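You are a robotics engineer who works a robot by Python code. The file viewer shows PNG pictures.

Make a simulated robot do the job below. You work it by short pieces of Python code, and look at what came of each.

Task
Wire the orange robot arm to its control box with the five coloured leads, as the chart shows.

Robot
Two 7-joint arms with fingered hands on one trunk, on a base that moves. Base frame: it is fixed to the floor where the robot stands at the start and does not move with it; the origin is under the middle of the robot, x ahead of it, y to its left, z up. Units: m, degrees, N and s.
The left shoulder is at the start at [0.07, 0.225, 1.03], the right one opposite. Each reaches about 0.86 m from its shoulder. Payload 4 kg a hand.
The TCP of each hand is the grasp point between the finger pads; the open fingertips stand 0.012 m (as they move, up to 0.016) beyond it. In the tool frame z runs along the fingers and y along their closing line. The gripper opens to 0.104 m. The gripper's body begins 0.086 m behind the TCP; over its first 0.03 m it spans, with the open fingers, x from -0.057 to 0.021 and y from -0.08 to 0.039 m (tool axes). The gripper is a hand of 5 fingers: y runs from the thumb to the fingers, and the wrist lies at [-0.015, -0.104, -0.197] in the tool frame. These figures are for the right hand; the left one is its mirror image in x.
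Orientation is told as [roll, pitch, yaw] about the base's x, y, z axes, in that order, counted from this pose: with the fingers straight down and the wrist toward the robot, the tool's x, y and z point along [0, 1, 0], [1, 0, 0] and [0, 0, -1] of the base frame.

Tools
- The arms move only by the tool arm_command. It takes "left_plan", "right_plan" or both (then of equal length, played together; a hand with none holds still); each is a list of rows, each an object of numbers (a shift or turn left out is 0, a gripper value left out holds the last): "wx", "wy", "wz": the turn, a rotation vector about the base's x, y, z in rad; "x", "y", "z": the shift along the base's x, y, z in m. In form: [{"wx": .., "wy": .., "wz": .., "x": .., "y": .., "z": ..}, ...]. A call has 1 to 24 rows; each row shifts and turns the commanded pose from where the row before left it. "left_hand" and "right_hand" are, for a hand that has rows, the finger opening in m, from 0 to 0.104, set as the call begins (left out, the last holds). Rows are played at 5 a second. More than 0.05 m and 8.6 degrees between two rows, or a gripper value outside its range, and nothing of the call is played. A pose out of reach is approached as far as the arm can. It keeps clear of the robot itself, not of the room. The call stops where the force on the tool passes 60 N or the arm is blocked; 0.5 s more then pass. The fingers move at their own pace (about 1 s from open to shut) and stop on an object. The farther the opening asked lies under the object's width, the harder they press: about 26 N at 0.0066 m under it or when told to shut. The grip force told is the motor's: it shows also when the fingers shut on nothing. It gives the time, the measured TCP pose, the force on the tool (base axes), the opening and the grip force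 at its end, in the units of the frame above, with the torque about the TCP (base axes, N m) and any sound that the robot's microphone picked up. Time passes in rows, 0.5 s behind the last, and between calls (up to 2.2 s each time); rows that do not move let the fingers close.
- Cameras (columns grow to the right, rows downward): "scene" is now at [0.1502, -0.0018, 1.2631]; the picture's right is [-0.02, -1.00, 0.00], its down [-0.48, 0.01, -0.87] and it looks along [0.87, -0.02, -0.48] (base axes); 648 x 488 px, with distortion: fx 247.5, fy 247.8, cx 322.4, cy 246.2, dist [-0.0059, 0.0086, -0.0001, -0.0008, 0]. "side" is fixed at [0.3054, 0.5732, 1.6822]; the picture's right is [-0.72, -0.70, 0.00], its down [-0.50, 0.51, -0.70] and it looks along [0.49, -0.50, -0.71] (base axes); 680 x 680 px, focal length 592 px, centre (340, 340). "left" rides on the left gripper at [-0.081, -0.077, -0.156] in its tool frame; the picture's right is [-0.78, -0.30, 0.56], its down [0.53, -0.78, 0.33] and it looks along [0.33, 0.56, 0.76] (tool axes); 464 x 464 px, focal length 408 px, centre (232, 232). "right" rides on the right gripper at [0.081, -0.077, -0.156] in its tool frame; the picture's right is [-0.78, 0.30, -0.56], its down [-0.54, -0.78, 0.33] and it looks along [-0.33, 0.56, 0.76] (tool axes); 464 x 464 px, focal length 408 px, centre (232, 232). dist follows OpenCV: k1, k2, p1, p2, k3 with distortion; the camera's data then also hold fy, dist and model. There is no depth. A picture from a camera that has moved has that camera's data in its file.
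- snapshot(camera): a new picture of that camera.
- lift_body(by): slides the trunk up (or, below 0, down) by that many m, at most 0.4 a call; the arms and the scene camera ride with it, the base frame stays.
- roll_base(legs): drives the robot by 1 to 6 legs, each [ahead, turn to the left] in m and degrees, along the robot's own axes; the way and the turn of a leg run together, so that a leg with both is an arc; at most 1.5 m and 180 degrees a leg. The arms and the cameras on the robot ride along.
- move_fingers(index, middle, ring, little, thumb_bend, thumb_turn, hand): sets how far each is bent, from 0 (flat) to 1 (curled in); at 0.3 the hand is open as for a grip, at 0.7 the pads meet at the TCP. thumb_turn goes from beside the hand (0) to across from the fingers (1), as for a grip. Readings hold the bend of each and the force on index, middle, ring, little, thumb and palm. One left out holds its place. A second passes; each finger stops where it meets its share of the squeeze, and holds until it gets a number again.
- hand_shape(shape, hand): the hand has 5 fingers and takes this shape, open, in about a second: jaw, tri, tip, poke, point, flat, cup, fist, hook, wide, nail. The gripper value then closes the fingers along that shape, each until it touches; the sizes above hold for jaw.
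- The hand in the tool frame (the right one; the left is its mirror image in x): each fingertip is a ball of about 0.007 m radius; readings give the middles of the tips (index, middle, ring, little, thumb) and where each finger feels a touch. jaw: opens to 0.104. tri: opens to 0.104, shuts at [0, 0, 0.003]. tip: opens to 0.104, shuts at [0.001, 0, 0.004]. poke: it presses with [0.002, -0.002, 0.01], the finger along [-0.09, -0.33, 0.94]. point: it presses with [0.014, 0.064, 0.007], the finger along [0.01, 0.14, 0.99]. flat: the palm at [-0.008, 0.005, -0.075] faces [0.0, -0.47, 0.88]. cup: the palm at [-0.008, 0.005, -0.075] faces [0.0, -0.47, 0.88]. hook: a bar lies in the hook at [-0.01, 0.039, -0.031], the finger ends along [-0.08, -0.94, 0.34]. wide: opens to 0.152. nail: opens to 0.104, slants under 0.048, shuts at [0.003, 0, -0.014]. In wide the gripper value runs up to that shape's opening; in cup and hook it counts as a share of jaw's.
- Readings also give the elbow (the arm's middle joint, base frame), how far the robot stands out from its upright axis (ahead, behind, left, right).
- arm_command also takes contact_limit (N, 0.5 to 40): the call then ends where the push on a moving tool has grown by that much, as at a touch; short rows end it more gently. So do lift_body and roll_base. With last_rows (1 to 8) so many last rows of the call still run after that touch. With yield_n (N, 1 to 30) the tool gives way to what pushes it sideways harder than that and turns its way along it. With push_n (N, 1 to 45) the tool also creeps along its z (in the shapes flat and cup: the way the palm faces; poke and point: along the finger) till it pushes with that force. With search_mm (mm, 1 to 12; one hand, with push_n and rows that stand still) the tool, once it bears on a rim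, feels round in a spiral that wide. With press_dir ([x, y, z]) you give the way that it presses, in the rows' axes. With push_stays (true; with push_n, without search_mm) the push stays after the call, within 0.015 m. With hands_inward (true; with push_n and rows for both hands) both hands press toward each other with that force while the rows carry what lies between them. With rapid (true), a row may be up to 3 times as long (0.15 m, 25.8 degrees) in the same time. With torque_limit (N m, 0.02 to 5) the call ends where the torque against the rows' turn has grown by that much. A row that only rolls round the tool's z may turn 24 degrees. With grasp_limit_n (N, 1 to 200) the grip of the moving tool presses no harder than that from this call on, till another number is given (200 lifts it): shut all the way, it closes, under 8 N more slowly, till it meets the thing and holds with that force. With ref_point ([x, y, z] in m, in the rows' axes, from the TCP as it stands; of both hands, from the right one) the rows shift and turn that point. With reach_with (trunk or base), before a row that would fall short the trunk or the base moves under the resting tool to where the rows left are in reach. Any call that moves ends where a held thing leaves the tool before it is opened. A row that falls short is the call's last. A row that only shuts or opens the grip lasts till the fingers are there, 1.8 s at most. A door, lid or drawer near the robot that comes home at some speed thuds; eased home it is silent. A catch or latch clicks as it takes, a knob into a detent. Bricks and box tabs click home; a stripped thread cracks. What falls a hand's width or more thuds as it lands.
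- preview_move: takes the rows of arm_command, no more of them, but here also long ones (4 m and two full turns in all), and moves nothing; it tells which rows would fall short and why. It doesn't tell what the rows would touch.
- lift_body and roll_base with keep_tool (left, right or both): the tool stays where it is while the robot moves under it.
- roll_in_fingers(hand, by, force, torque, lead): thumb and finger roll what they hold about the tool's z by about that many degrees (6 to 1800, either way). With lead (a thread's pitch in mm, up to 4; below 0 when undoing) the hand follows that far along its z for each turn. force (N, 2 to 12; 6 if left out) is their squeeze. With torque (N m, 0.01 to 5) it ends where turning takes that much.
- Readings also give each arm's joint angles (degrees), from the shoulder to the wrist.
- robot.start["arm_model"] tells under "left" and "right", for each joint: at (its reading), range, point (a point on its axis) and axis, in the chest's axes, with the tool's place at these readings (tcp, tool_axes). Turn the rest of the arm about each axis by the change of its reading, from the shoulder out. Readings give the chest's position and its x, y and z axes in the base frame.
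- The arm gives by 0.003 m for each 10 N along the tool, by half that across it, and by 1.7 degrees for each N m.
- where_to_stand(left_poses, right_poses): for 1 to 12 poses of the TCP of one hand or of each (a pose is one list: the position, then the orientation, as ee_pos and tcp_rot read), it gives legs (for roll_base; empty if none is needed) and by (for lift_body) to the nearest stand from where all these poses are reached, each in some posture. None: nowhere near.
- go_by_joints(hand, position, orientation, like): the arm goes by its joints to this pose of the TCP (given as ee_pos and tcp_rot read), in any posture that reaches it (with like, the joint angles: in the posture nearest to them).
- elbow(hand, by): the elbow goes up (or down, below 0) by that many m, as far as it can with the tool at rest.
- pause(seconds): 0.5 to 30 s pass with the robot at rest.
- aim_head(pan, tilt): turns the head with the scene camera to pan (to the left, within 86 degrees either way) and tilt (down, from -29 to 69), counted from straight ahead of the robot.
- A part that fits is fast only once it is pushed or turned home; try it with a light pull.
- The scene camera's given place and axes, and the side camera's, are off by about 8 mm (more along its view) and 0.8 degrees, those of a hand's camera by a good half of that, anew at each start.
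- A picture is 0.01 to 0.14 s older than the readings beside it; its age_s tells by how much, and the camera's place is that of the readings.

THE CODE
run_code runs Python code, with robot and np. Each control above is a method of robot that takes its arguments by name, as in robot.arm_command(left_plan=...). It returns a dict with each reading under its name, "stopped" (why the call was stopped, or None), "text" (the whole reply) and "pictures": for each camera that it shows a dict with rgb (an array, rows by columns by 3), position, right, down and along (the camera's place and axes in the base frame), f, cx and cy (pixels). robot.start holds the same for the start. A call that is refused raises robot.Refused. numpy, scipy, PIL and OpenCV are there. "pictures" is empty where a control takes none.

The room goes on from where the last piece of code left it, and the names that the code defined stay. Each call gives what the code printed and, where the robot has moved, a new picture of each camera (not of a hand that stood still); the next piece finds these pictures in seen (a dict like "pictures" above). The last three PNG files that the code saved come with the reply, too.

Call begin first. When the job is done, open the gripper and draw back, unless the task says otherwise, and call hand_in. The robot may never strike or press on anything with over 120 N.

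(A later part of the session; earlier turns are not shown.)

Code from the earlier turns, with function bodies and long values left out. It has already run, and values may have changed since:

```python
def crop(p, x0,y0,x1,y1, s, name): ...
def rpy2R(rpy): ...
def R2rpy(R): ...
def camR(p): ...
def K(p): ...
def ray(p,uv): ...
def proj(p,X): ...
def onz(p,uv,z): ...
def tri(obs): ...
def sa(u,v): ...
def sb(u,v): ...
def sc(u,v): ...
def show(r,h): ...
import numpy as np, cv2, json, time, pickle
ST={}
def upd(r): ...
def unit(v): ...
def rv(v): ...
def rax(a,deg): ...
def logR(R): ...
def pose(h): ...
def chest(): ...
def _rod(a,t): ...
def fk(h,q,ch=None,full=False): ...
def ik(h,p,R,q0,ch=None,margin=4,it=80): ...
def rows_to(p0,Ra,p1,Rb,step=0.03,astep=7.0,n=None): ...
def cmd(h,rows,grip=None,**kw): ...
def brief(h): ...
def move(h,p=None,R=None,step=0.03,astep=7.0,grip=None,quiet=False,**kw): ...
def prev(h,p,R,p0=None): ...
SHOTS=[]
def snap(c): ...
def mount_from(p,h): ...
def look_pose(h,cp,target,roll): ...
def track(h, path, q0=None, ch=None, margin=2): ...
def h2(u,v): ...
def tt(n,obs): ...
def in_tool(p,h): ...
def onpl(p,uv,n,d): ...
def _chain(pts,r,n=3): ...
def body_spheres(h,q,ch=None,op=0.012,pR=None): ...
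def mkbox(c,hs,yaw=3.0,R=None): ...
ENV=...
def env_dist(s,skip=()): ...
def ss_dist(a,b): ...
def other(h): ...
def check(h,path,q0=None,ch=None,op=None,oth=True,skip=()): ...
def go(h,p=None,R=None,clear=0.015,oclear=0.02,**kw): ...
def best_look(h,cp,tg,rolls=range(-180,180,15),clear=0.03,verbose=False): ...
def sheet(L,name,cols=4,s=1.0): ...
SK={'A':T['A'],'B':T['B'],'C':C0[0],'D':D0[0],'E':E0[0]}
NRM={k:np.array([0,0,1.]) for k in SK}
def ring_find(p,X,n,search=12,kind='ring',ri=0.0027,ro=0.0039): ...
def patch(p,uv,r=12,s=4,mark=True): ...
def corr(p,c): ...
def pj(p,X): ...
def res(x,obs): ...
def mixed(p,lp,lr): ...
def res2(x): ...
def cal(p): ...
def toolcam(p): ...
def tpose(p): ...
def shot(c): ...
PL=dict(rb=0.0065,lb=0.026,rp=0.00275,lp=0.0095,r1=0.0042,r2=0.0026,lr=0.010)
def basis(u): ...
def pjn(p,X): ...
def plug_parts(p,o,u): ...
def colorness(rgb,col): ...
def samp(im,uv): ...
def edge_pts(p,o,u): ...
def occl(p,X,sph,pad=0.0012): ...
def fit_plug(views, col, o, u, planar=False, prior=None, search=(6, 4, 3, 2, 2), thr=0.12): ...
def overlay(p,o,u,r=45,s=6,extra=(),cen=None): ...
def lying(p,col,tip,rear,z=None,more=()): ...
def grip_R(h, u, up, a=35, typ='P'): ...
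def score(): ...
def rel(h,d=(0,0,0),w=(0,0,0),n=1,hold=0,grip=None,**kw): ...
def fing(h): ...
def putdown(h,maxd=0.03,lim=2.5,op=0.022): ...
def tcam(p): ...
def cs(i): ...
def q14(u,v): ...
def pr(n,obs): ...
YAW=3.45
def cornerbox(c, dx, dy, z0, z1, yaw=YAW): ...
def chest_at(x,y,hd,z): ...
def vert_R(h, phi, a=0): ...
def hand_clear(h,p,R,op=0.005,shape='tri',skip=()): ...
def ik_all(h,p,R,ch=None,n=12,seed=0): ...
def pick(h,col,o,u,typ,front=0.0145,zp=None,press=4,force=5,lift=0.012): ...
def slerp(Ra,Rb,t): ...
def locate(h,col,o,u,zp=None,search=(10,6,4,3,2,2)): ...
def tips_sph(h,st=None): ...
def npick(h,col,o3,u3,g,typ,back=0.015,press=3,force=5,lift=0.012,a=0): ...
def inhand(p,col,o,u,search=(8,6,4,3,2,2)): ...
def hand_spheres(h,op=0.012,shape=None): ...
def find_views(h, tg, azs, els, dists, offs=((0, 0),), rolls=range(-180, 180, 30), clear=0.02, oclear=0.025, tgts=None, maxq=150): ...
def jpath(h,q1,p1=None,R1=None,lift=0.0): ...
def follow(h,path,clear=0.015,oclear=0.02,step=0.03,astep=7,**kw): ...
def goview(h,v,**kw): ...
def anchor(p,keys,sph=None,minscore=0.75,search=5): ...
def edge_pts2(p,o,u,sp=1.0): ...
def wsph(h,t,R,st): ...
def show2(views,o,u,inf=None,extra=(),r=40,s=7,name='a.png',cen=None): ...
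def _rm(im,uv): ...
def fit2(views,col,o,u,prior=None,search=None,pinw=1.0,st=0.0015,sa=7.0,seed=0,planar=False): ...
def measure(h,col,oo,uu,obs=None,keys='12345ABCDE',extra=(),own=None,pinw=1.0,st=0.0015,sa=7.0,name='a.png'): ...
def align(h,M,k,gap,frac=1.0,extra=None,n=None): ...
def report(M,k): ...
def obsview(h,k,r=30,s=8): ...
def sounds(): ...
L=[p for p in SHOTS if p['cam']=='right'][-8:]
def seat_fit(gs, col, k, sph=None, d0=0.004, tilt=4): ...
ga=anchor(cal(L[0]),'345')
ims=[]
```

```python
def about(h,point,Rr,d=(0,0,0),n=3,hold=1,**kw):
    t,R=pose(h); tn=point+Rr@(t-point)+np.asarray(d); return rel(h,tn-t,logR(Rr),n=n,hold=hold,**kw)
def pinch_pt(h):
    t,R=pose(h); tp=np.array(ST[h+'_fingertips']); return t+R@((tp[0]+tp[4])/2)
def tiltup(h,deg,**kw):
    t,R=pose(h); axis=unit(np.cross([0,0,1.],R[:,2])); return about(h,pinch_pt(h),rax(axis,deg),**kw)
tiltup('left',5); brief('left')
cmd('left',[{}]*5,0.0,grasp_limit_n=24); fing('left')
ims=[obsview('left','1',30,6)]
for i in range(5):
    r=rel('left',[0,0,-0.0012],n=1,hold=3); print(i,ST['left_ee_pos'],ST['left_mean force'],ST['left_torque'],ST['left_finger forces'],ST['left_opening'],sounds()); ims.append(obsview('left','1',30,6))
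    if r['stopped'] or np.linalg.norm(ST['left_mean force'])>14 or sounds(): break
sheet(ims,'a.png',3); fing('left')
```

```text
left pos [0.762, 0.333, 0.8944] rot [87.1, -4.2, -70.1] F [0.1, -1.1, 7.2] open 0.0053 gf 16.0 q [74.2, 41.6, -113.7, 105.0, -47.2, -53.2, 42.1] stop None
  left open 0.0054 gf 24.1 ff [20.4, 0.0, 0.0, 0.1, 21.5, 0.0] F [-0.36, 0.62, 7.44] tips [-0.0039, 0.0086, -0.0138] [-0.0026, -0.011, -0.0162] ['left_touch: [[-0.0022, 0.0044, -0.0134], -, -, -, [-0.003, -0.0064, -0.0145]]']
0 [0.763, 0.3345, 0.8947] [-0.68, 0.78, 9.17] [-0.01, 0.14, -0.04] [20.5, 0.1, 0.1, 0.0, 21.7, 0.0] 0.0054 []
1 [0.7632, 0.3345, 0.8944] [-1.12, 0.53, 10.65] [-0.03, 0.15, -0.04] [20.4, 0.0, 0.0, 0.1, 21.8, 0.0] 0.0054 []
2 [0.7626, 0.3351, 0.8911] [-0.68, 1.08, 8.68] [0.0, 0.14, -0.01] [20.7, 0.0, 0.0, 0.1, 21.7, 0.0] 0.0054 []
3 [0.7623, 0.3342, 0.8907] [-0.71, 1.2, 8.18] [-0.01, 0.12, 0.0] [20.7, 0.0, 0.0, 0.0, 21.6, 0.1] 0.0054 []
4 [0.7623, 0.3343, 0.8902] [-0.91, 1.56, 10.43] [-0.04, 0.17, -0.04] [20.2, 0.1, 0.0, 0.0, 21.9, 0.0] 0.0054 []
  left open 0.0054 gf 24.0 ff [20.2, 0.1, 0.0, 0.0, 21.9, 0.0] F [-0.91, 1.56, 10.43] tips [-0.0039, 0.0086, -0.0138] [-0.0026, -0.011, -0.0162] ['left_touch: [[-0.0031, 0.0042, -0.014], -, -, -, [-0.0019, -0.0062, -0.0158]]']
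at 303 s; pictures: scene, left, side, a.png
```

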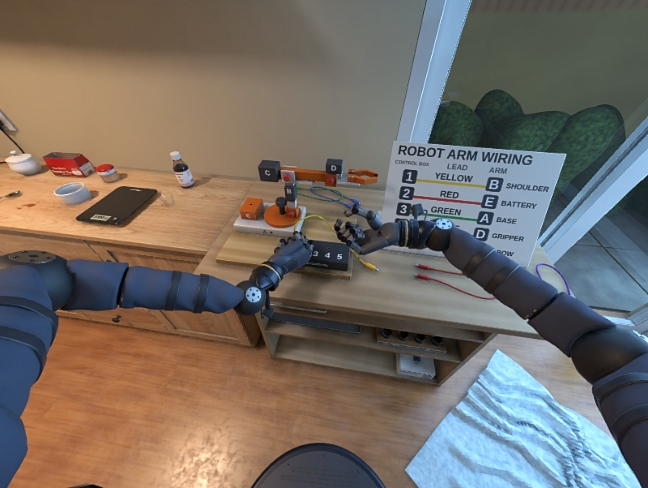

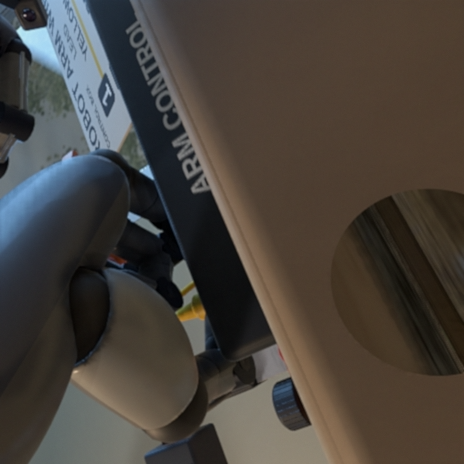

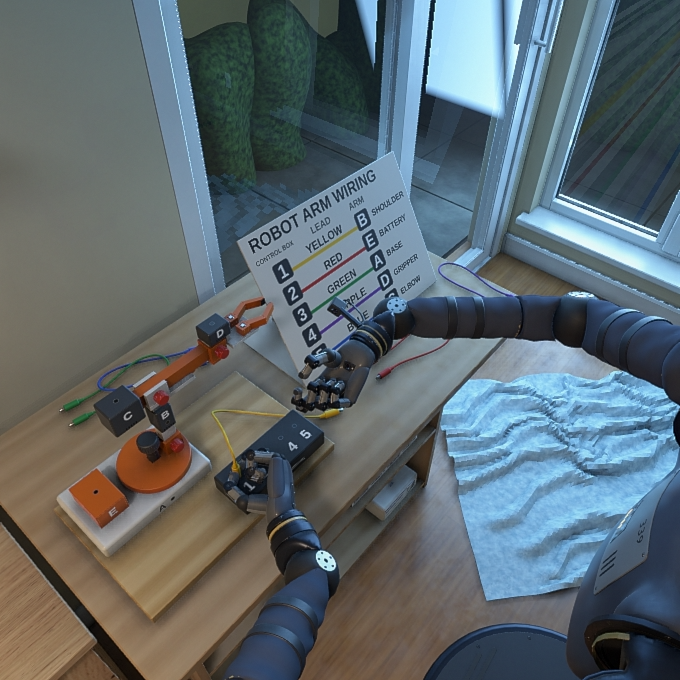

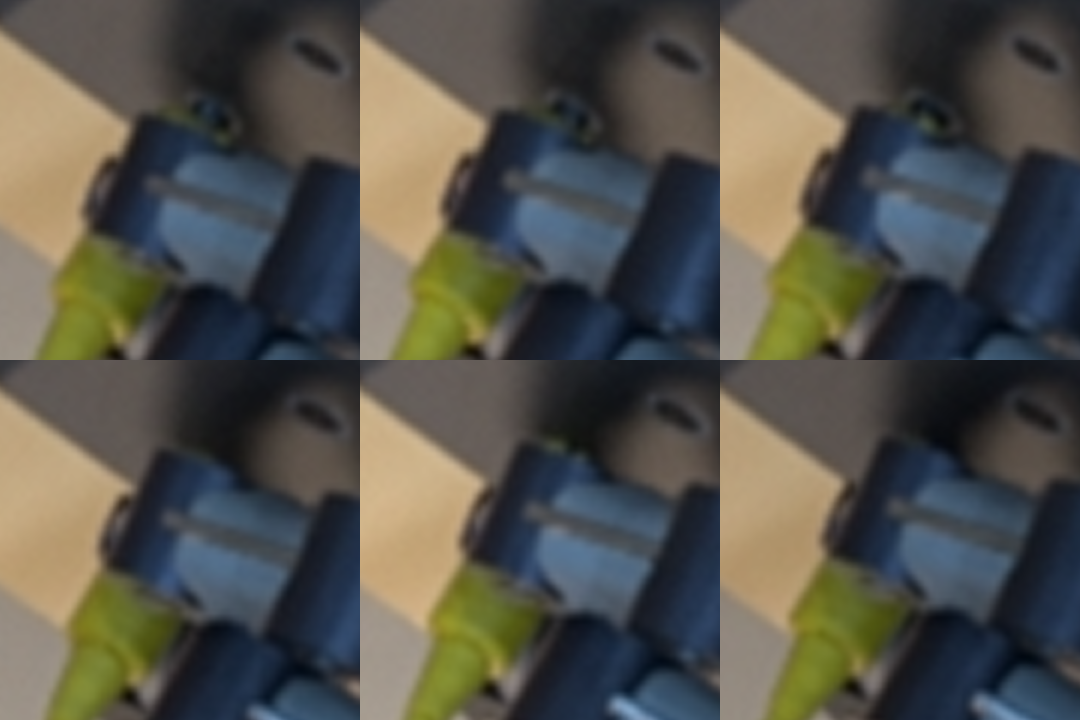

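```python
r=rel('left',[0,0,-0.001],n=1,hold=3); print(ST['left_ee_pos'],ST['left_mean force'],ST['left_torque'],ST['left_finger forces'],sounds())
# unload
for i in range(4):
    f=ST['left_mean force'][2]
    if f<2.5: break
    rel('left',[0,0,min(0.002,f*0.0003)],n=1,hold=3); print(ST['left_ee_pos'],ST['left_mean force'])
cmd('left',[{}]*5,0.024); fing('left')
t,R=pose('left'); back=-unit(R[:,2]*[1,1,0])
rel('left',[0,0,0.004],n=1)
rel('left',back*0.03+[0,0,0.004],n=4,contact_limit=4); brief('left')
rel('left',back*0.02+[0,0,0.05],n=4); brief('left')
gl=shot('left'); gr=shot('right')
ga=anchor(gr,'2345'); gb=anchor(gl,'2345AB')
o,u,inf,views=seat_fit([ga,gb],'yellow','1',None,0.001); print('gap %.1f'%((o-SK['1'])[2]*1000),u,inf)
show2(views,o,u,extra=[SK['1']])
```

```text
[0.7614, 0.3341, 0.8903] [-0.79, 1.34, 10.63] [-0.03, 0.16, -0.02] [19.9, 0.0, 0.0, 0.0, 21.5, 0.0] []
[0.7614, 0.3343, 0.8908] [-1.15, 1.26, 8.14]
[0.7617, 0.3339, 0.8913] [-0.86, 0.94, 6.34]
[0.7617, 0.3343, 0.8918] [-0.74, 0.85, 3.77]
[0.7613, 0.3357, 0.8914] [-0.89, 1.59, 1.93]
  left open 0.0241 gf 0.1 ff [0.1, 0.0, 0.0, 0.0, 0.0, 0.0] F [-0.35, 0.53, 0.48] tips [-0.0022, 0.0192, -0.0145] [-0.0027, -0.0205, -0.0144] []
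left pos [0.7329, 0.3252, 0.8993] rot [87.0, -4.0, -69.8] F [0.6, 0.2, 0.5] open 0.0241 gf 0.2 q [73.8, 43.1, -114.3, 111.5, -45.8, -57.2, 37.9] stop None
left pos [0.7152, 0.3188, 0.9488] rot [87.0, -4.0, -69.8] F [0.2, 0.7, -0.4] open 0.0241 gf 0.1 q [79.7, 45.7, -114.4, 120.8, -38.3, -59.4, 31.6] stop None
   no anchor in right
   anchor left [('B', 0.92)] [ 0.1 -0.5  0. ]
gap 0.5 [-0.0038 -0.0093 -0.9999] {'n': [(123, 0.54), (204, 0.31)], 'rms': 128.9, 'med': ''}
at 313 s; pictures: scene, left, side, a.png
```

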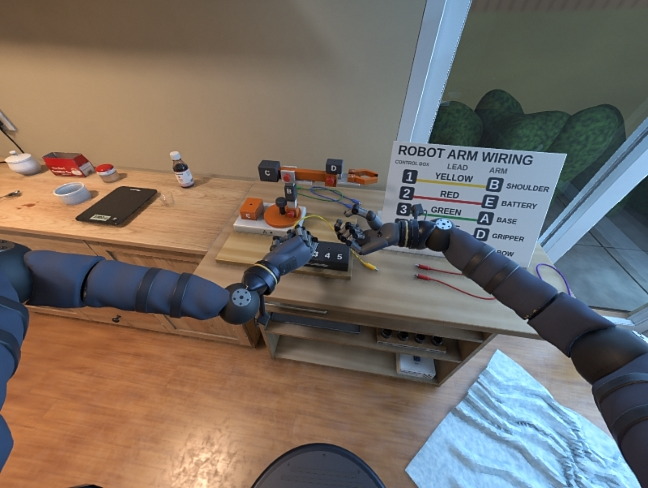

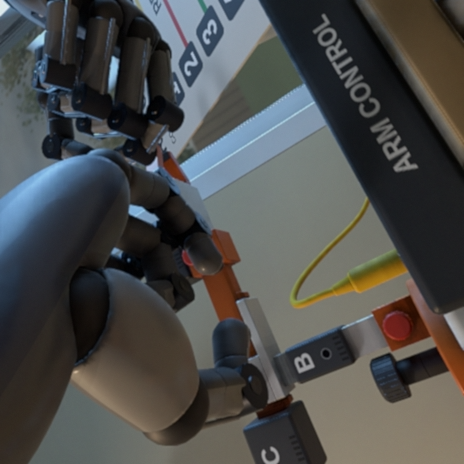

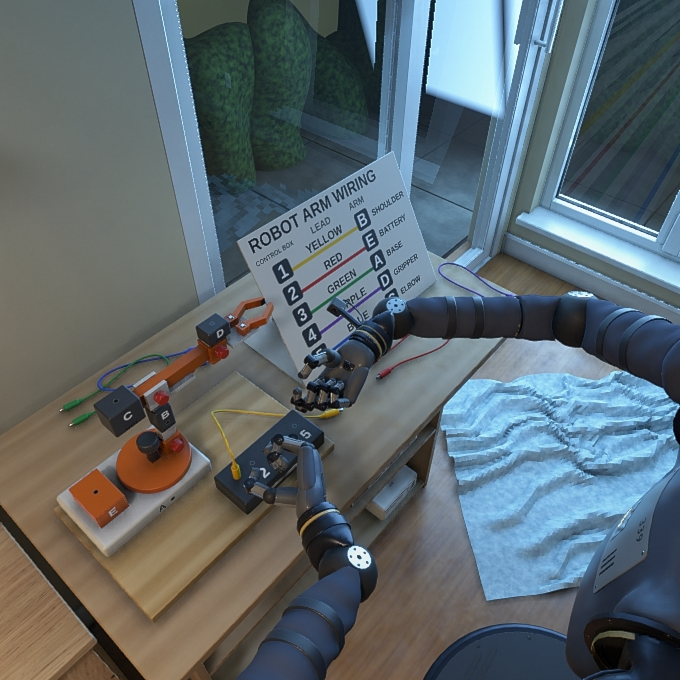

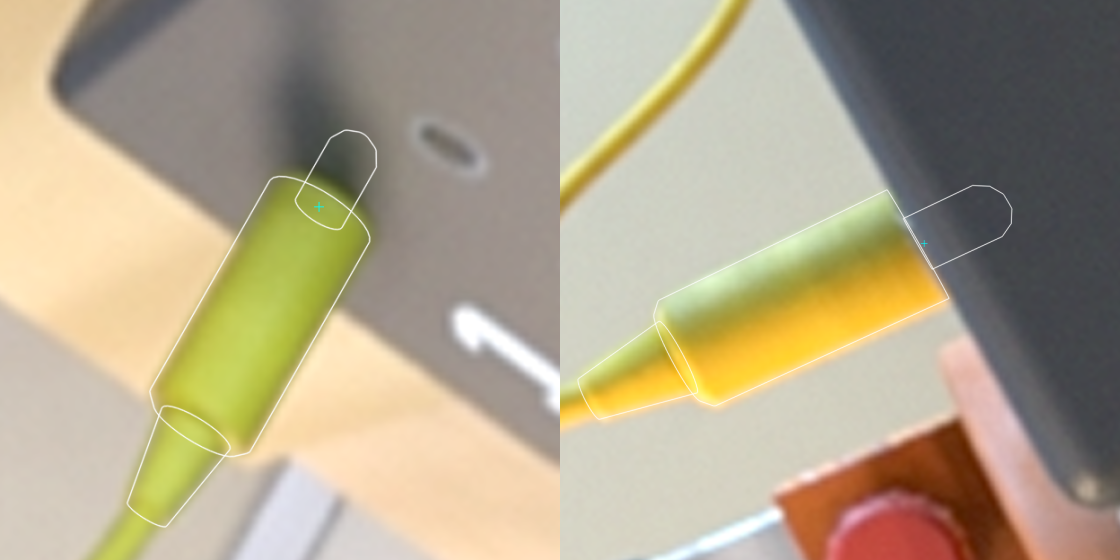

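```python
PL['lb']=0.026
before=gr
Rs=vert_R('left',20,12); c=np.array([-0.0026,-0.0008,-0.0143])
ps=SK['1']+[0,0,0.0335]-Rs@c; bk=-unit(Rs[:,2]*[1,1,0])
go('left',ps+bk*0.025,Rs,clear=0.003,quiet=True); go('left',ps,Rs,clear=0.003,step=0.006)
upd(robot.pause(seconds=0.5)); t,R=tpose(shot('left')); d=SK['1']+[0,0,0.0335]-(t+R@c); print(d); rel('left',d,n=1,hold=1)
cmd('left',[{}]*6,0.0,grasp_limit_n=14); fing('left')
ims=[obsview('left','1',36,5)]
for i in range(6):
    r=rel('left',[0,0,-0.0015],n=1,hold=3); print(i,ST['left_ee_pos'],ST['left_mean force'],ST['left_finger forces'],ST['left_opening'],sounds())
    if r['stopped'] or np.linalg.norm(ST['left_mean force'])>13: break
ims.append(obsview('left','1',36,5)); fing('left')
rel('left',[0,0,0.005],n=2,grip=0.024,hold=3)
rel('left',bk*0.04+[0,0,0.012],n=4,contact_limit=4); brief('left')
after=shot('right'); uv=pjn(before,SK['1']+[0,0,0.018])[0]
sheet(ims+[patch(before,uv,36,5,False),patch(after,uv,36,5,False)],'a.png',4)
for g in (before,after):
    q=dict(ga); q['rgb']=g['rgb']; o,u,inf,views=seat_fit([q],'yellow','1',None,0.001); print('gap %.2f'%((o-SK['1'])[2]*1000),u,inf)
```

```text
left pos [0.7623, 0.335, 0.9062] rot [78.0, -0.1, -70.0] F [0.2, -0.6, 0.1] open 0.0241 gf 0.0 q [81.9, 43.6, -114.2, 109.9, -28.9, -46.2, 33.9] stop None
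   err mm 1.2 deg 0.1
[-0.0002 -0.0002  0.0012]
  left open 0.0003 gf 14.1 ff [11.4, 0.1, 0.0, 0.1, 9.5, 0.0] F [0.46, -0.69, 0.52] tips [-0.0044, 0.0052, -0.0147] [-0.0033, -0.0108, -0.0155] ['left_touch: [[-0.0049, 0.0007, -0.0137], -, -, -, [-0.0032, -0.0054, -0.0142]]']
0 [0.7624, 0.3354, 0.9078] [0.19, -0.84, 2.58] [11.3, 0.0, 0.0, 0.0, 9.7, 0.1] 0.0002 []
1 [0.7624, 0.3355, 0.9073] [0.65, -1.49, 5.03] [12.3, 0.0, 0.0, 0.0, 10.1, 0.0] 0.0002 []
2 [0.7604, 0.3353, 0.907] [0.63, -1.74, 6.93] [12.7, 0.1, 0.0, 0.0, 10.2, 0.0] 0.0002 []
3 [0.7605, 0.3353, 0.9067] [0.65, -1.31, 8.39] [13.2, 0.0, 0.0, 0.1, 10.4, 0.1] 0.0002 []
4 [0.7621, 0.3345, 0.9064] [0.59, -1.44, 10.34] [13.5, 0.0, 0.1, 0.0, 10.6, 0.0] 0.0002 []
5 [0.7621, 0.3342, 0.9053] [1.0, -1.6, 11.86] [13.8, 0.0, 0.1, 0.0, 10.7, 0.0] 0.0002 []
  left open 0.0002 gf 13.7 ff [13.8, 0.0, 0.1, 0.0, 10.7, 0.0] F [1.0, -1.6, 11.86] tips [-0.0044, 0.0052, -0.0147] [-0.0003, -0.0102, -0.0157] ['left_touch: [[-0.0052, 0.0004, -0.014], -, -, -, [-0.0021, -0.0044, -0.0154]]']
left pos [0.7228, 0.3222, 0.9175] rot [78.0, -0.2, -70.2] F [-0.4, 0.7, -0.4] open 0.0251 gf 0.0 q [82.6, 45.3, -115.4, 118.7, -26.9, -52.7, 30.1] stop None
gap 0.17 [-0.009   0.0128 -0.9999] {'n': [(122, 0.55)], 'rms': 66.5, 'med': ''}
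gap -0.03 [ 0.0201  0.0195 -0.9996] {'n': [(122, 0.55)], 'rms': 66.2, 'med': ''}
at 328 s; pictures: scene, left, side, a.png
```

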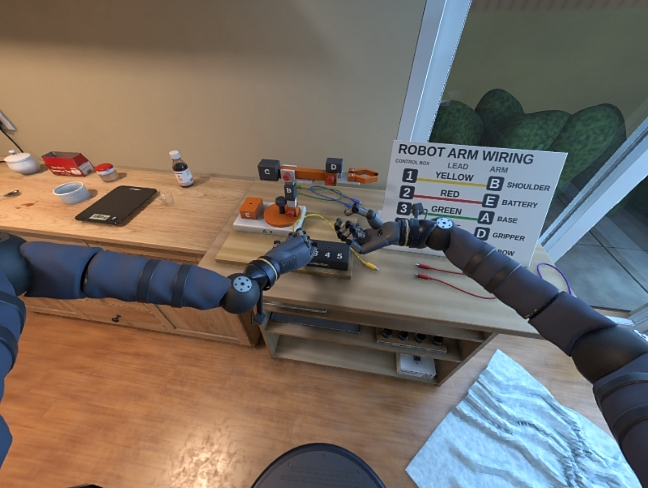

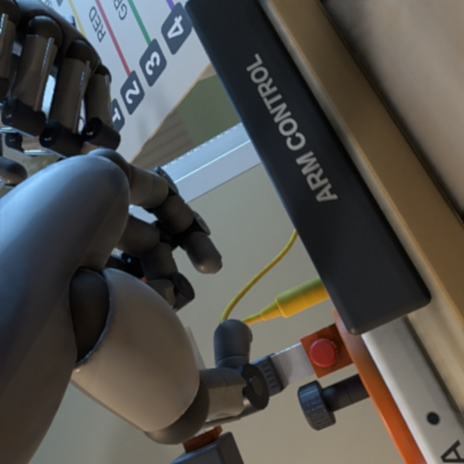

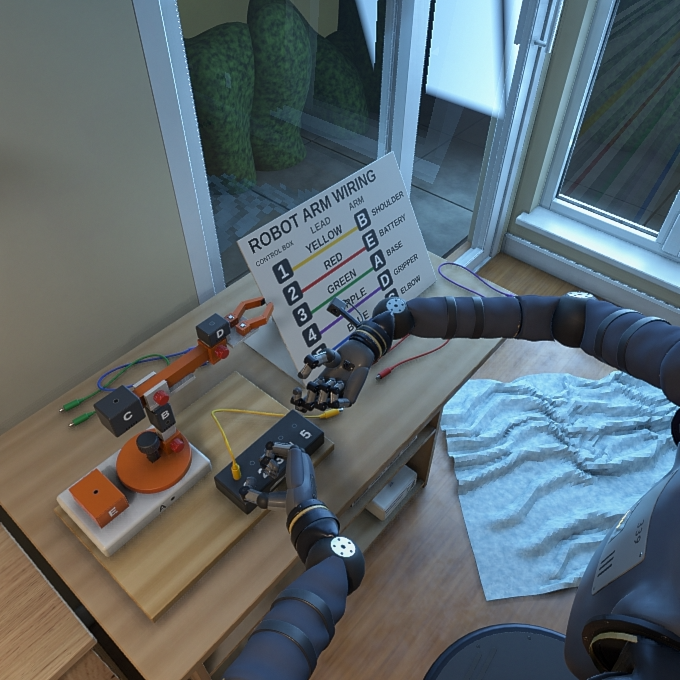

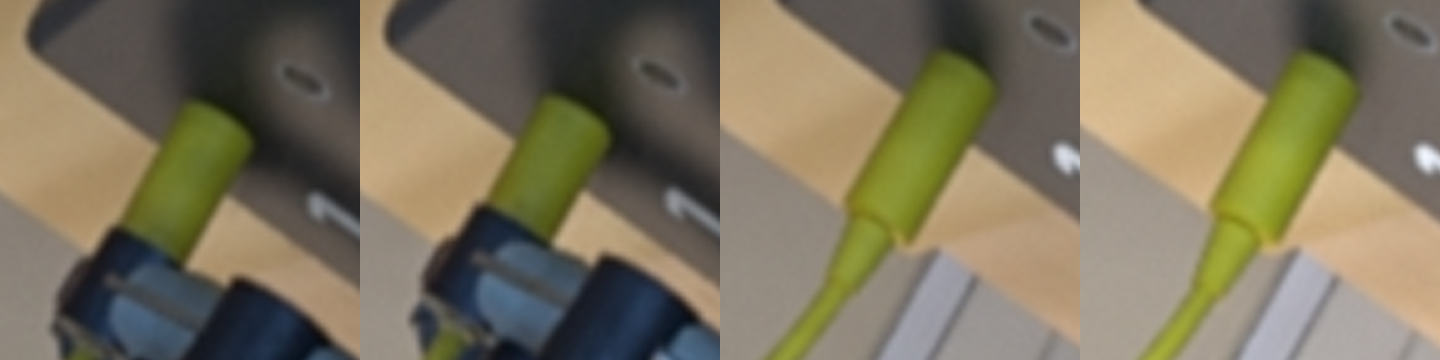

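```python
go('left',[0.66,0.36,1.0],vert_R('left',15,30),quiet=True)
go('left',[0.60,0.45,1.10],rpy2R([10,-20,-30]),quiet=True)
go('right',[0.68,0.15,1.05],slerp(pose('right')[1],rpy2R([20,0,30]),0.5),quiet=True)
go('right',[0.70,0.06,0.98],rpy2R([10,0,20]),quiet=True)
def boxoverlay(p,names,s=2):
    im=cv2.resize(np.asarray(p['rgb']),None,fx=s,fy=s,interpolation=cv2.INTER_CUBIC)
    for n in names:
        c,hs,R=ENV[n]; V=np.array([[a,b,d] for a in(-1,1) for b in(-1,1) for d in(-1,1)]); uv=(pjn(p,c+(V*hs)@R.T)+0.5)*s
        for i in range(8):
            for j in range(i):
                if np.abs(V[i]-V[j]).sum()==2: cv2.line(im,tuple(uv[i].astype(int)),tuple(uv[j].astype(int)),(0,255,255),1,cv2.LINE_AA)
    return im
def lbox(x0,x1,y0,y1,z0,z1):
    # in the board's axes, from socket B (x), (y) and true height (z)
    R=rax([0,0,1],YAW); c=np.array([SK['B'][0],SK['B'][1],0])+R@np.array([(x0+x1)/2,(y0+y1)/2,(z0+z1)/2]); return (c,np.abs([x1-x0,y1-y0,z1-z0])/2,R)
Rb=rax([0,0,1],YAW)
def loc(X): return (Rb.T@(X-np.array([SK['B'][0],SK['B'][1],0]))).round(4)
for k in 'ACDE': print(k,loc(SK[k]))
b5,c6=cs(5),cs(6)
for n,u1,u2 in [('Ctl',(384,158),(363,72)),('Ctr',(538,124),(514,42)),('Cbl',(422,270),(388,203)),('Cbr',(556,230),(528,180)),('redhigh',(643,168),(612,103)),('redlow',(661,424),(641,445)),('knobtop',(563,352),(538,360)),('brk tl',(572,124),(548,68)),('brk tr',(683,91),(661,47)),('brk bl',(587,219),(559,172)),('plate end',(818,148),(803,132)),('Bh bl',(617,342),(590,338)),('Bh br',(678,326),(661,330)),('Bh tr',(671,222),(655,203))]:
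    X,e=tri([(b5,h2(*u1)),(c6,h2(*u2))]); print(n,loc(X),e)
ENV['column']=lbox(0,0.034,-0.014,0.014,0.885,1.0)
ENV['redlow']=lbox(-0.011,0.0,-0.009,0.009,0.890,0.909)
ENV['redhigh']=lbox(-0.014,0.0,-0.010,0.010,1.011,1.031)
ENV['bracket']=lbox(-0.002,0.036,-0.018,0.018,0.998,1.041)
ENV['plate']=lbox(-0.002,0.036,-0.07,0.018,0.998,1.006)
ENV['C']=lbox(-0.006,0.039,0.029,0.078,1.0,1.0433)
ENV['fore']=lbox(0.006,0.027,-0.14,0.03,1.008,1.032)
ENV['D']=lbox(-0.001,0.033,-0.14,-0.104,1.005,1.0635)
ENV['Dred']=lbox(-0.012,0.0,-0.131,-0.111,1.011,1.031)
ENV['grip']=lbox(-0.014,0.047,-0.235,-0.14,1.01,1.038)
ENV['knob']=lbox(0.0,0.033,0.018,0.051,0.885,0.933)
ENV['turn']=lbox(-0.04,0.072,-0.022,0.09,0.868,0.882)
N=['column','redlow','redhigh','bracket','plate','C','fore','D','Dred','grip','knob','turn','batt','base']
sheet([boxoverlay(cs(9),N,2)[150:800,300:928],boxoverlay(cs(22),N,2)[150:800,0:628]],'a.png',2)
```

```text
A [-0.0491  0.0528  0.856 ]
C [0.0163 0.0529 1.0433]
D [ 0.0162 -0.1219  1.0635]
E [0.0165 0.1308 0.9033]
Ctl [0.0036 0.0771 1.0406] [[0.4, -0.2], [-0.4, 0.1]]
Ctr [-0.006   0.0286  1.0411] [[0.8, -0.3], [-0.8, 0.3]]
Cbl [-0.0003  0.0767  0.9999] [[-0.0, 0.0], [0.0, -0.0]]
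Cbr [0.0004 0.0285 0.9993] [[-0.2, 0.1], [0.2, -0.1]]
redhigh [-0.0112 -0.      1.0194] [[-0.7, 0.3], [0.7, -0.3]]
redlow [-0.0077 -0.0007  0.8979] [[0.4, -0.1], [-0.4, 0.1]]
knobtop [0.0193 0.0319 0.9287] [[-0.4, 0.1], [0.4, -0.1]]
brk tl [0.0053 0.0171 1.0321] [[-0.5, 0.2], [0.5, -0.2]]
brk tr [ 0.0045 -0.0193  1.0322] [[-0.2, 0.1], [0.2, -0.1]]
brk bl [-0.0001  0.0176  1.0003] [[-0.5, 0.2], [0.6, -0.2]]
plate end [ 0.0028 -0.0645  0.9991] [[-0.4, 0.1], [0.4, -0.1]]
Bh bl [0.0032 0.0122 0.9397] [[-0.8, 0.3], [0.8, -0.2]]
Bh br [ 0.0044 -0.0137  0.9379] [[-0.0, 0.0], [0.0, -0.0]]
Bh tr [ 0.0091 -0.0149  0.9831] [[0.4, -0.1], [-0.4, 0.1]]
at 336 s; pictures: scene, right, left, side, a.png
```

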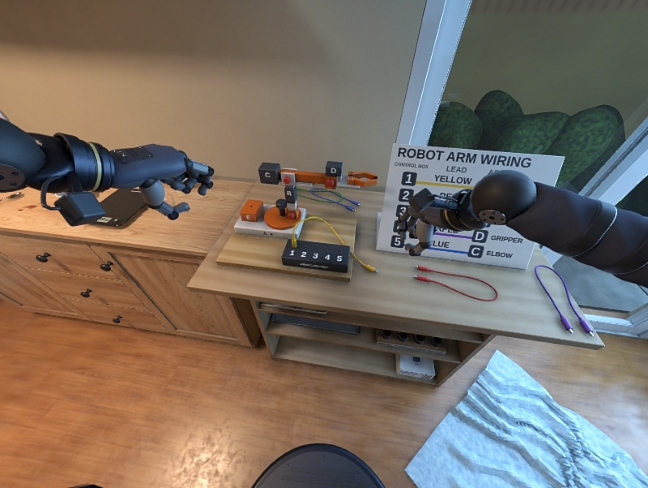

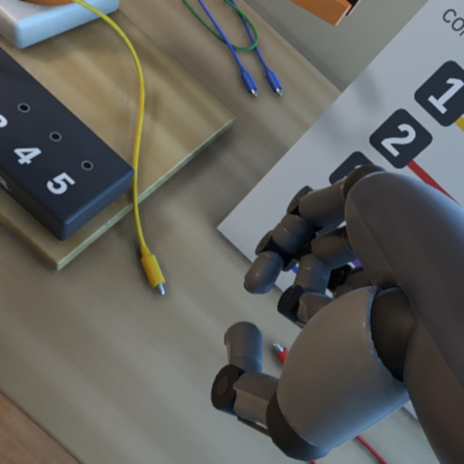

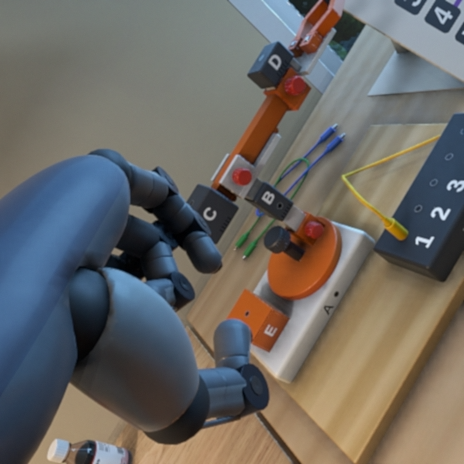

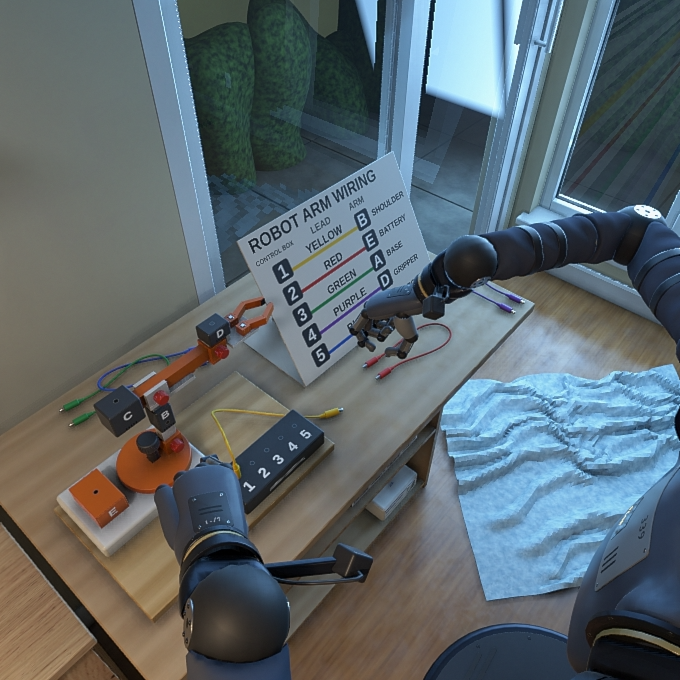

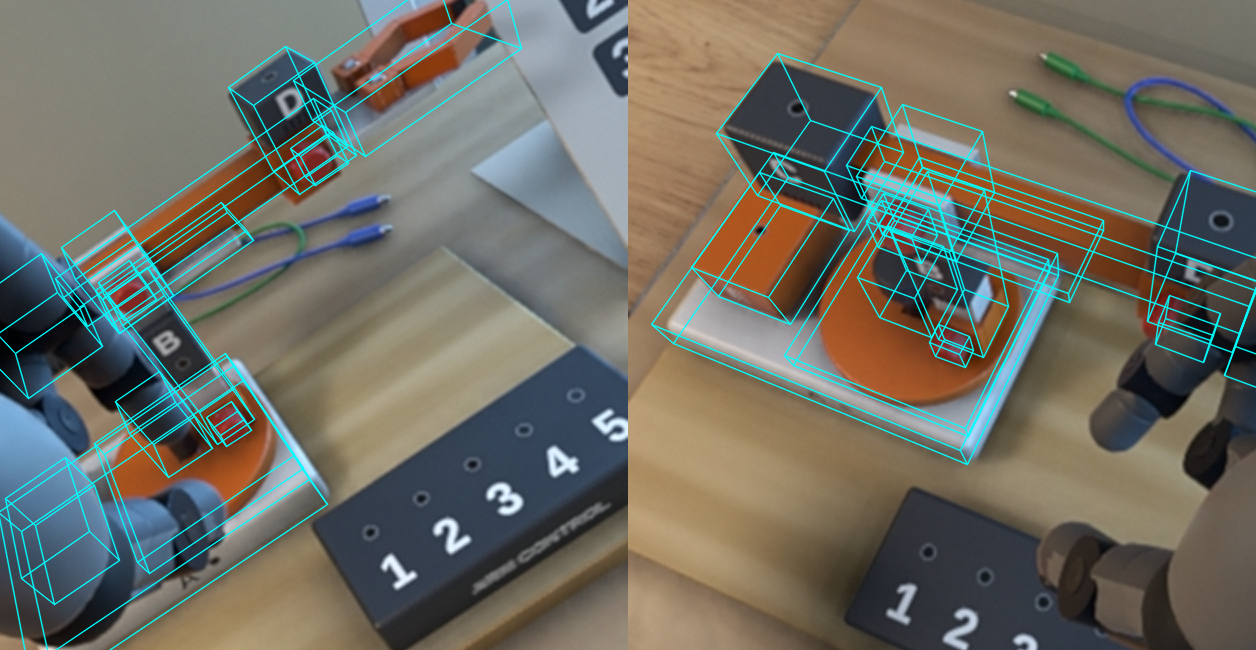

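```python
ENV['base']=lbox(-0.049,0.083,-0.022,0.18,0.84,0.868)
NRM['A']=NRM['B']=-Rb[:,0]
def plugbox(k):
    n=NRM[k]; c=SK[k]+n*0.022
    return (c,np.array([0.006,0.006,0.022]),Rb) if n[2]>0.5 else (c,np.array([0.022,0.006,0.006]),Rb)
ENV['p1']=plugbox('1')
def ins_pose(h,k,roll,a=0,typ='P',back=0.017,gap=0.0):
    u=-NRM[k]; sg=1 if h=='right' else -1
    if k in 'AB': up=rax(u,roll)@np.array([0,0,1.])   # roll>0: hand to the right (-y)
    else: up=-np.array([np.cos(np.radians(roll)),np.sin(np.radians(roll)),0])
    R=grip_R(h,u,up,a,typ); return SK[k]-u*(back+gap)-R@np.array([0.003*sg,-0.0015,-0.0143]),R
for k in 'BA':
  for h in('left','right'):
    for typ in 'PN':
        row=[]
        for roll in range(-150,151,15):
            p,R=ins_pose(h,k,roll,0,typ); c=hand_clear(h,p,R,0.018,'nail')
            if c[0]>-0.002: row.append((roll,round(c[0]*1000,1),c[1]))
        print(k,h,typ,row)
g=shot('right'); oy,uy,inf=lying(g,'yellow',(163,294),(147,255)); print(oy,uy,inf['rms'])
```

```text
B left P []
B left N []
B right P []
B right N []
A left P []
A left N []
A right P [(-15, 4.8, 'board:21'), (0, 4.6, 'base:6')]
A right N []
[0.7516 0.1042 0.826 ] [-0.3927 -0.9197  0.    ] 0.23
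at 336 s; pictures: none, as the robot has not moved
```

```python
for k in 'BA':
  for h in('left','right'):
    for typ,a in (('P',0),('P',10),('N',0),('N',20)):
        row=[]
        for roll in (range(-180,180,20) if k=='B' else range(-30,31,10)):
            p,R=ins_pose(h,k,roll,a,typ); c=hand_clear(h,p,R,0.012,'nail'); row.append((roll,round(c[0]*1000),c[1]))
        row.sort(key=lambda t:-t[1]); print(k,h,typ,a,row[:6])
```

```text
B left P 0 [(80, -3, 'plate:1'), (60, -6, 'plate:56'), (-100, -7, 'redlow:5'), (-120, -10, 'redlow:3'), (-80, -10, 'C:22'), (-60, -10, 'C:22')]
B left P 10 [(-80, 2, 'C:25'), (-60, -3, 'redhigh:25'), (-120, -4, 'redlow:4'), (-100, -4, 'redlow:5'), (-20, -4, 'redhigh:23'), (60, -5, 'redhigh:3')]
B left N 0 [(-60, -20, 'C:60'), (120, -20, 'column:39'), (140, -20, 'column:38'), (20, -23, 'fore:64'), (0, -26, 'bracket:65'), (40, -26, 'fore:65')]
B left N 20 [(100, -4, 'grip:68'), (80, -5, 'Dred:68'), (60, -11, 'plate:65'), (20, -13, 'bracket:55'), (120, -13, 'column:39'), (0, -18, 'bracket:64')]
B right P 0 [(60, -6, 'redhigh:25'), (-60, -10, 'C:56'), (-40, -10, 'C:56'), (120, -10, 'redlow:3'), (140, -11, 'redlow:2'), (80, -14, 'D:71')]
B right P 10 [(60, -3, 'redhigh:25'), (20, -4, 'redhigh:23'), (120, -4, 'redlow:4'), (-60, -5, 'redhigh:3'), (-40, -6, 'redhigh:2'), (-20, -6, 'redhigh:56')]
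B right N 0 [(80, -11, 'column:39'), (-80, -12, 'knob:39'), (-100, -18, 'knob:37'), (-120, -20, 'column:39'), (60, -22, 'plate:64'), (-20, -26, 'C:64')]
B right N 20 [(-80, -11, 'knob:39'), (40, -13, 'column:39'), (-100, -16, 'knob:49'), (-60, -16, 'C:65'), (0, -18, 'bracket:64'), (60, -18, 'plate:64')]
A left P 0 [(20, -1, 'p1:67'), (10, -16, 'plate:75'), (30, -16, 'p1:67'), (0, -23, 'plate:75'), (-20, -29, 'fore:75'), (-10, -38, 'bracket:75')]
A left P 10 [(20, -6, 'p1:67'), (0, -10, 'fore:75'), (10, -18, 'plate:75'), (30, -20, 'p1:63'), (-30, -22, 'C:75'), (-20, -22, 'C:75')]
A left N 0 [(-30, -11, 'turn:41'), (-20, -11, 'turn:40'), (-10, -11, 'turn:39'), (0, -11, 'turn:39'), (10, -12, 'turn:49'), (20, -15, 'base:39')]
A left N 20 [(-20, -2, 'turn:42'), (-10, -2, 'turn:39'), (-30, -4, 'board:17'), (0, -4, 'turn:39'), (10, -4, 'turn:39'), (20, -6, 'base:39')]
A right P 0 [(-10, 6, 'base:7'), (0, 5, 'base:6'), (-20, 3, 'board:17'), (10, 3, 'base:4'), (-30, -3, 'board:17'), (20, -21, 'C:75')]
A right P 10 [(-10, 7, 'board:21'), (0, 7, 'base:6'), (10, 5, 'board:8'), (-20, 3, 'board:17'), (-30, -3, 'board:17'), (20, -22, 'C:75')]
A right N 0 [(0, -11, 'turn:39'), (10, -11, 'turn:39'), (20, -11, 'turn:40'), (30, -11, 'turn:41'), (-10, -12, 'turn:49'), (-20, -15, 'base:39')]
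A right N 20 [(10, -2, 'turn:39'), (-10, -4, 'turn:39'), (0, -4, 'turn:39'), (20, -4, 'p1:59'), (-20, -6, 'base:39'), (-30, -13, 'base:39')]
at 336 s; pictures: none, as the robot has not moved
```

```python
_hs2=hand_spheres
def hand_spheres(h,op=0.012,shape=None):
    s=_hs2(h,op,shape); sg=1 if h=='right' else -1
    s[22:26,0]=sg*np.array([0.007,0.0065,0.006,0.005]); s[56:60,0]=sg*np.array([0.003,0.001,-0.001,-0.003]); return s
print(len(hand_spheres('left',0.01,'nail')), hand_spheres('right',0.01,'nail')[[22,25,26,55,56,59,60]])
ENV['redlow']=lbox(-0.009,0.0,-0.0085,0.0075,0.890,0.906); ENV['redhigh']=lbox(-0.012,0.0,-0.009,0.009,1.011,1.029); ENV['plate']=lbox(0,0.034,-0.066,0.018,0.998,1.006); ENV['bracket']=lbox(0,0.034,-0.019,0.018,0.998,1.035)
for h in('left','right'):
  for a,back,gap in ((-4,0.018,0.0045),(0,0.018,0.0045),(5,0.018,0.0045),(10,0.018,0.0045),(10,0.033,0)):
    row=[]
    for roll in range(-130,131,5):
        p,R=ins_pose(h,'B',roll,a,'P',back,gap); c=hand_clear(h,p,R,0.008,'nail'); row.append((roll,round(c[0]*1000),c[1]))
    row.sort(key=lambda t:-t[1]); print(h,a,back,row[:7])
```

```text
76 [[ 0.007  -0.032  -0.096   0.014 ]
 [ 0.005  -0.0377 -0.055   0.014 ]
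 [-0.006   0.03   -0.077   0.0085]
 [-0.036  -0.008  -0.061   0.0085]
 [ 0.003   0.012  -0.083   0.019 ]
 [-0.003  -0.045  -0.115   0.019 ]
 [-0.015   0.012  -0.083   0.019 ]]
left -4 0.018 [(-95, 1, 'knob:1'), (-100, 0, 'knob:0'), (-90, 0, 'C:24'), (80, 0, 'board:70'), (-105, -2, 'redlow:4'), (75, -2, 'redhigh:4'), (-115, -3, 'redlow:3')]
left 0 0.018 [(-95, 3, 'redlow:5'), (-90, 3, 'C:25'), (-100, 1, 'redlow:5'), (-85, 1, 'C:22'), (-115, -1, 'redlow:4'), (-110, -1, 'redlow:4'), (-105, -1, 'redlow:4')]
left 5 0.018 [(-90, 6, 'C:25'), (-95, 5, 'redlow:5'), (-85, 5, 'C:25'), (-80, 4, 'C:25'), (-75, 4, 'C:25'), (-70, 4, 'C:24'), (-65, 4, 'C:24')]
left 10 0.018 [(-90, 8, 'redlow:6'), (-85, 8, 'C:25'), (-80, 8, 'C:25'), (-75, 8, 'C:25'), (-70, 8, 'C:25'), (-65, 7, 'redhigh:25'), (-10, 7, 'C:1')]
left 10 0.033 [(-85, 18, 'redlow:6'), (-80, 18, 'C:25'), (-75, 18, 'C:25'), (-70, 18, 'redhigh:25'), (-90, 17, 'redlow:6'), (-10, 17, 'redhigh:23'), (-65, 16, 'redhigh:25')]
right -4 0.018 [(60, -3, 'redhigh:25'), (65, -4, 'D:68'), (115, -4, 'grip:70'), (120, -4, 'redlow:3'), (125, -4, 'redlow:3'), (55, -6, 'redhigh:25'), (130, -6, 'redlow:2')]
right 0 0.018 [(65, 2, 'redhigh:25'), (70, 2, 'D:68'), (60, -1, 'redhigh:25'), (115, -1, 'redlow:3'), (120, -2, 'redlow:3'), (125, -2, 'redlow:3'), (-70, -3, 'C:0')]
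right 5 0.018 [(70, 6, 'D:75'), (65, 5, 'redhigh:25'), (10, 1, 'redhigh:57'), (60, 1, 'redhigh:25'), (110, 1, 'grip:70'), (115, 1, 'redlow:4'), (120, 1, 'redlow:3')]
right 10 0.018 [(10, 8, 'redhigh:57'), (65, 7, 'redhigh:25'), (5, 6, 'redhigh:56'), (15, 5, 'redhigh:23'), (0, 4, 'redhigh:56'), (20, 4, 'redhigh:24'), (60, 4, 'redhigh:25')]
right 10 0.033 [(10, 17, 'redhigh:23'), (5, 16, 'redhigh:56'), (15, 15, 'redhigh:24'), (-5, 14, 'redhigh:56'), (0, 14, 'redhigh:56'), (20, 14, 'redhigh:24'), (60, 14, 'redhigh:25')]
at 336 s; pictures: none, as the robot has not moved
```

```python
def pick_pose(h,o,u,typ='P',back=0.018,a=0):
    R=grip_R(h,u,[0,0,1],a,typ); sg=1 if h=='right' else -1
    return np.asarray(o)-unit(u)*back-R@np.array([0.003*sg,-0.0005,-0.012]),R
pp,Rp=pick_pose('left',oy,uy); print(pp,R2rpy(Rp),hand_clear('left',pp,Rp,0.022,'nail',skip=('table',)))
go('right',[0.62,-0.18,1.08],rpy2R([10,-20,10]),quiet=True)
pb,RB=ins_pose('left','B',-90,5,'P',0.018,0.0045); print(pb,R2rpy(RB))
c1=check('left',[(np.array([0.70,0.2,1.02]),Rp),(pp+[0,0,0.04],Rp)]); print(c1)
path=[(pp+[0,0,0.12],Rp),(np.array([0.72,0.22,1.02]),slerp(Rp,RB,0.3)),(np.array([0.72,0.33,1.02]),slerp(Rp,RB,0.7)),(pb-[0.07,0,0],RB),(pb,RB)]
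print(check('left',path,c1['q']))
for b in [(0.153,0.132,8,1.15),(0.153,0.132,15,1.15),(0.2,0.132,8,1.15),(0.2,0.2,8,1.15)]:
    print(b,[q.round(0) for q in ik_all('left',pb,RB,chest_at(*b),6)])
```

```text
[0.7603 0.1233 0.814 ] [ -0.       0.     -23.1224] (0.0106, 'box:55')
solution.py:74: UserWarning: Gimbal lock detected. Setting third angle to zero since it is not possible to uniquely determine all angles.
[0.8273 0.3545 0.9536] [-98.45  90.     0.  ]
{'ik': np.float64(0.0001), 'env': 0.0233, 'what': 'box:52', 'other': 0.23, 'q': array([  99.,    3., -121.,   78.,   70.,  -38.,   62.])}
{'ik': np.float64(0.0002), 'env': 0.0042, 'what': 'redlow:6', 'other': 0.215, 'q': array([  85.,   24., -103.,   32.,  155.,  -77.,   85.])}
(0.153, 0.132, 8, 1.15) [array([  86.,   24., -106.,   31.,  158.,  -77.,   84.]), array([  86.,   24., -106.,   31.,  157.,  -77.,   84.]), array([ 67.,  16., -24.,  31., -99.,  94., -86.]), array([  93.,   19., -141.,   31.,   12.,   76., -105.]), array([ 76.,  24., -71.,  32., 125., -82.,  91.]), array([ 69.,  19., -37.,  31., -86.,  91., -86.])]
(0.153, 0.132, 15, 1.15) []
(0.2, 0.132, 8, 1.15) [array([  90.,   36., -110.,   56.,  158.,  -65.,   87.]), array([  89.,   37., -109.,   57.,  157.,  -65.,   88.]), array([ 58.,  28., -35.,  56., -83.,  89., -74.]), array([ 102.,   29., -141.,   56.,    8.,   64., -107.]), array([  90.,   36., -110.,   57.,  158.,  -65.,   87.]), array([ 58.,  27., -34.,  57., -84.,  89., -74.])]
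(0.2, 0.2, 8, 1.15) [array([  91.,   33., -110.,   64.,  157.,  -56.,   93.]), array([  91.,   33., -111.,   64.,  157.,  -56.,   93.]), array([ 59.,  26., -43.,  64., -81.,  81., -67.]), array([ 104.,   25., -141.,   64.,   11.,   55., -105.]), array([ 62.,  29., -51.,  64., 106., -77., 112.]), array([ 57.,  24., -37.,  64., -86.,  84., -67.])]
at 339 s; pictures: scene, right, side
```

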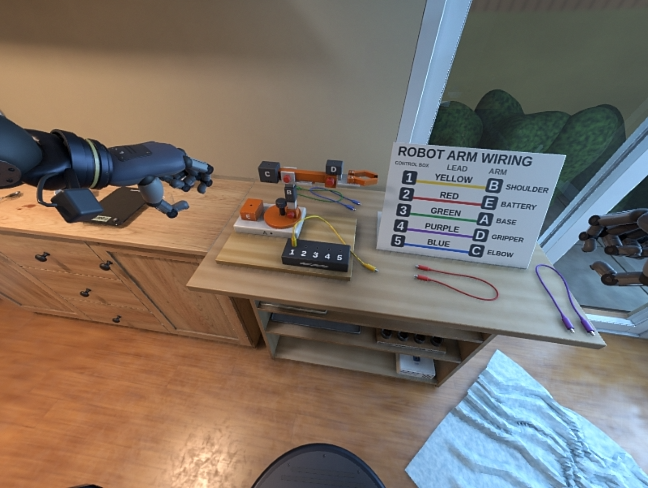

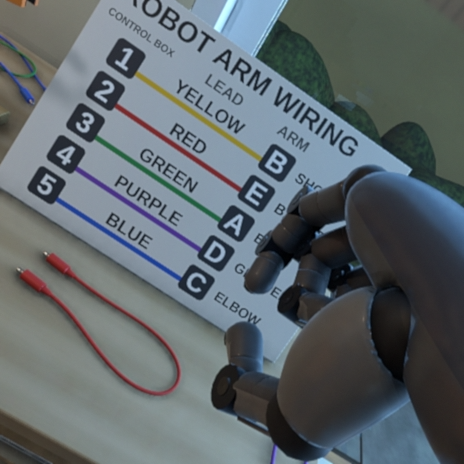

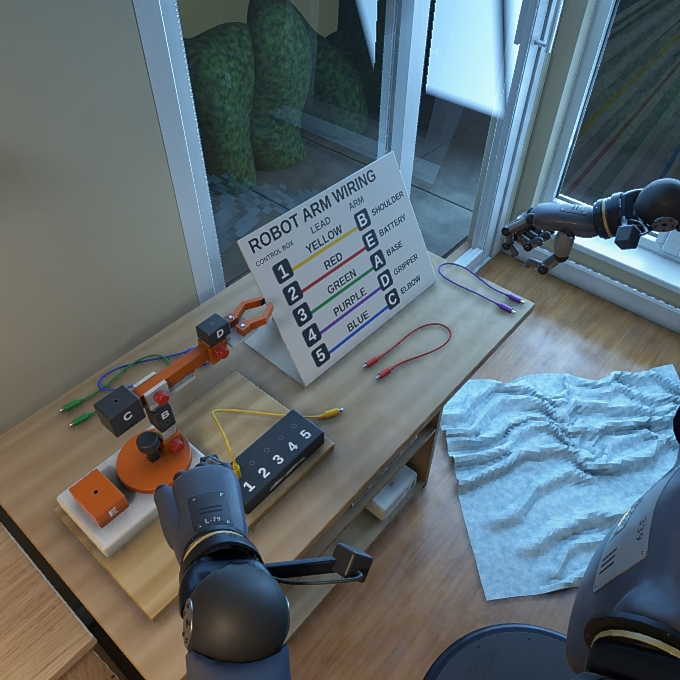

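```python
import warnings; warnings.filterwarnings('ignore')
upd(robot.roll_base(legs=[[0.06,-4]])); print(ST['robot x, y, heading'],ST['stopped'])
cmd('left',[{}]*2,0.022)
go('left',[0.68,0.22,1.05],Rp,quiet=True)
go('left',pp+[0,0,0.10],Rp,quiet=True)
go('left',pp+[0,0,0.03],Rp,clear=0.008)
g,o3,u3=locate('left','yellow',oy,uy)
r=npick('left','yellow',o3,u3,g,'P',back=0.0175)
cmd('left',[{}]*5,0.0,grasp_limit_n=10); cmd('left',[{}]*5,0.0,grasp_limit_n=15); fing('left')
M=measure('left','yellow',np.array([-0.0205,-0.0015,-0.013]),unit([-1,0,0.05]),obs=[],keys='')
```

```text
[0.2155, 0.1334, 4.2] None
left pos [0.7608, 0.1237, 0.8427] rot [0.1, 0.2, -23.5] F [0.1, -0.4, -0.2] open 0.0217 gf 0.1 q [97.2, 12.8, -118.5, 96.1, 53.5, -46.4, 77.7] stop None
   err mm 1.5 deg 0.4
plug [0.7511 0.1022 0.826 ] [-0.3996 -0.9167  0.    ] [82] 0.42
left pos [0.7595, 0.1205, 0.8118] rot [-0.2, -0.5, -23.6] F [0.0, 0.0, 0.1] open 0.0218 gf 0.1 q [92.8, 12.3, -118.1, 94.4, 48.3, -46.5, 79.5] stop stopped in row 11 (left hand): the force on the tool changed by as much as was asked; the commanded pose now lies on the row's line, as far along as the tool got
  left open 0.0221 gf 0.1 ff [1.7, 0.0, 0.0, 0.1, 1.6, 0.0] F [-0.26, -0.41, 2.84] tips [-0.0016, 0.018, -0.0139] [-0.0034, -0.0193, -0.0151] ['left_touch: [[-0.0064, 0.0145, -0.0081], -, -, -, [-0.0026, -0.0185, -0.0075]]']
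  left open 0.0074 gf 4.9 ff [6.7, 0.0, 0.0, 0.0, 4.5, 0.0] F [0.7, -0.26, 2.84] tips [-0.0045, 0.0096, -0.0141] [-0.003, -0.0129, -0.015] ['left_touch: [[-0.0051, 0.0077, -0.0104], -, -, -, [-0.002, -0.0071, -0.0123]]']
left pos [0.7592, 0.1216, 0.8237] rot [-0.2, -0.5, -23.6] F [-0.4, -0.2, -0.4] open 0.0059 gf 4.9 q [93.8, 12.8, -117.4, 95.4, 49.4, -47.2, 78.8] stop None
  left open 0.0059 gf 4.9 ff [4.3, 0.0, 0.0, 0.0, 4.2, 0.1] F [0.7, -0.26, 2.84] tips [-0.0034, 0.0094, -0.0126] [-0.002, -0.0135, -0.0145] ['left_touch: [[-0.0045, 0.0038, -0.0145], -, -, -, [-0.0034, -0.0068, -0.014]]']
  left open 0.0053 gf 14.5 ff [13.0, 0.0, 0.0, 0.1, 13.2, 0.1] F [0.01, 0.16, -0.22] tips [-0.0046, 0.0076, -0.0135] [-0.0029, -0.0112, -0.0152] ['left_touch: [[-0.0038, 0.0035, -0.0137], -, -, -, [-0.0022, -0.0072, -0.0152]]']
   no anchor in left
plug world [0.7488 0.1044 0.8366] [-0.4607 -0.8875 -0.0077] tip [0.7447 0.0964 0.8365] | tool [-0.0201 -0.0029 -0.0138] [-0.9977 -0.0678  0.0094] [(145, 0.61)] 88.5
at 358 s; pictures: scene, right, left, side, a.png
```

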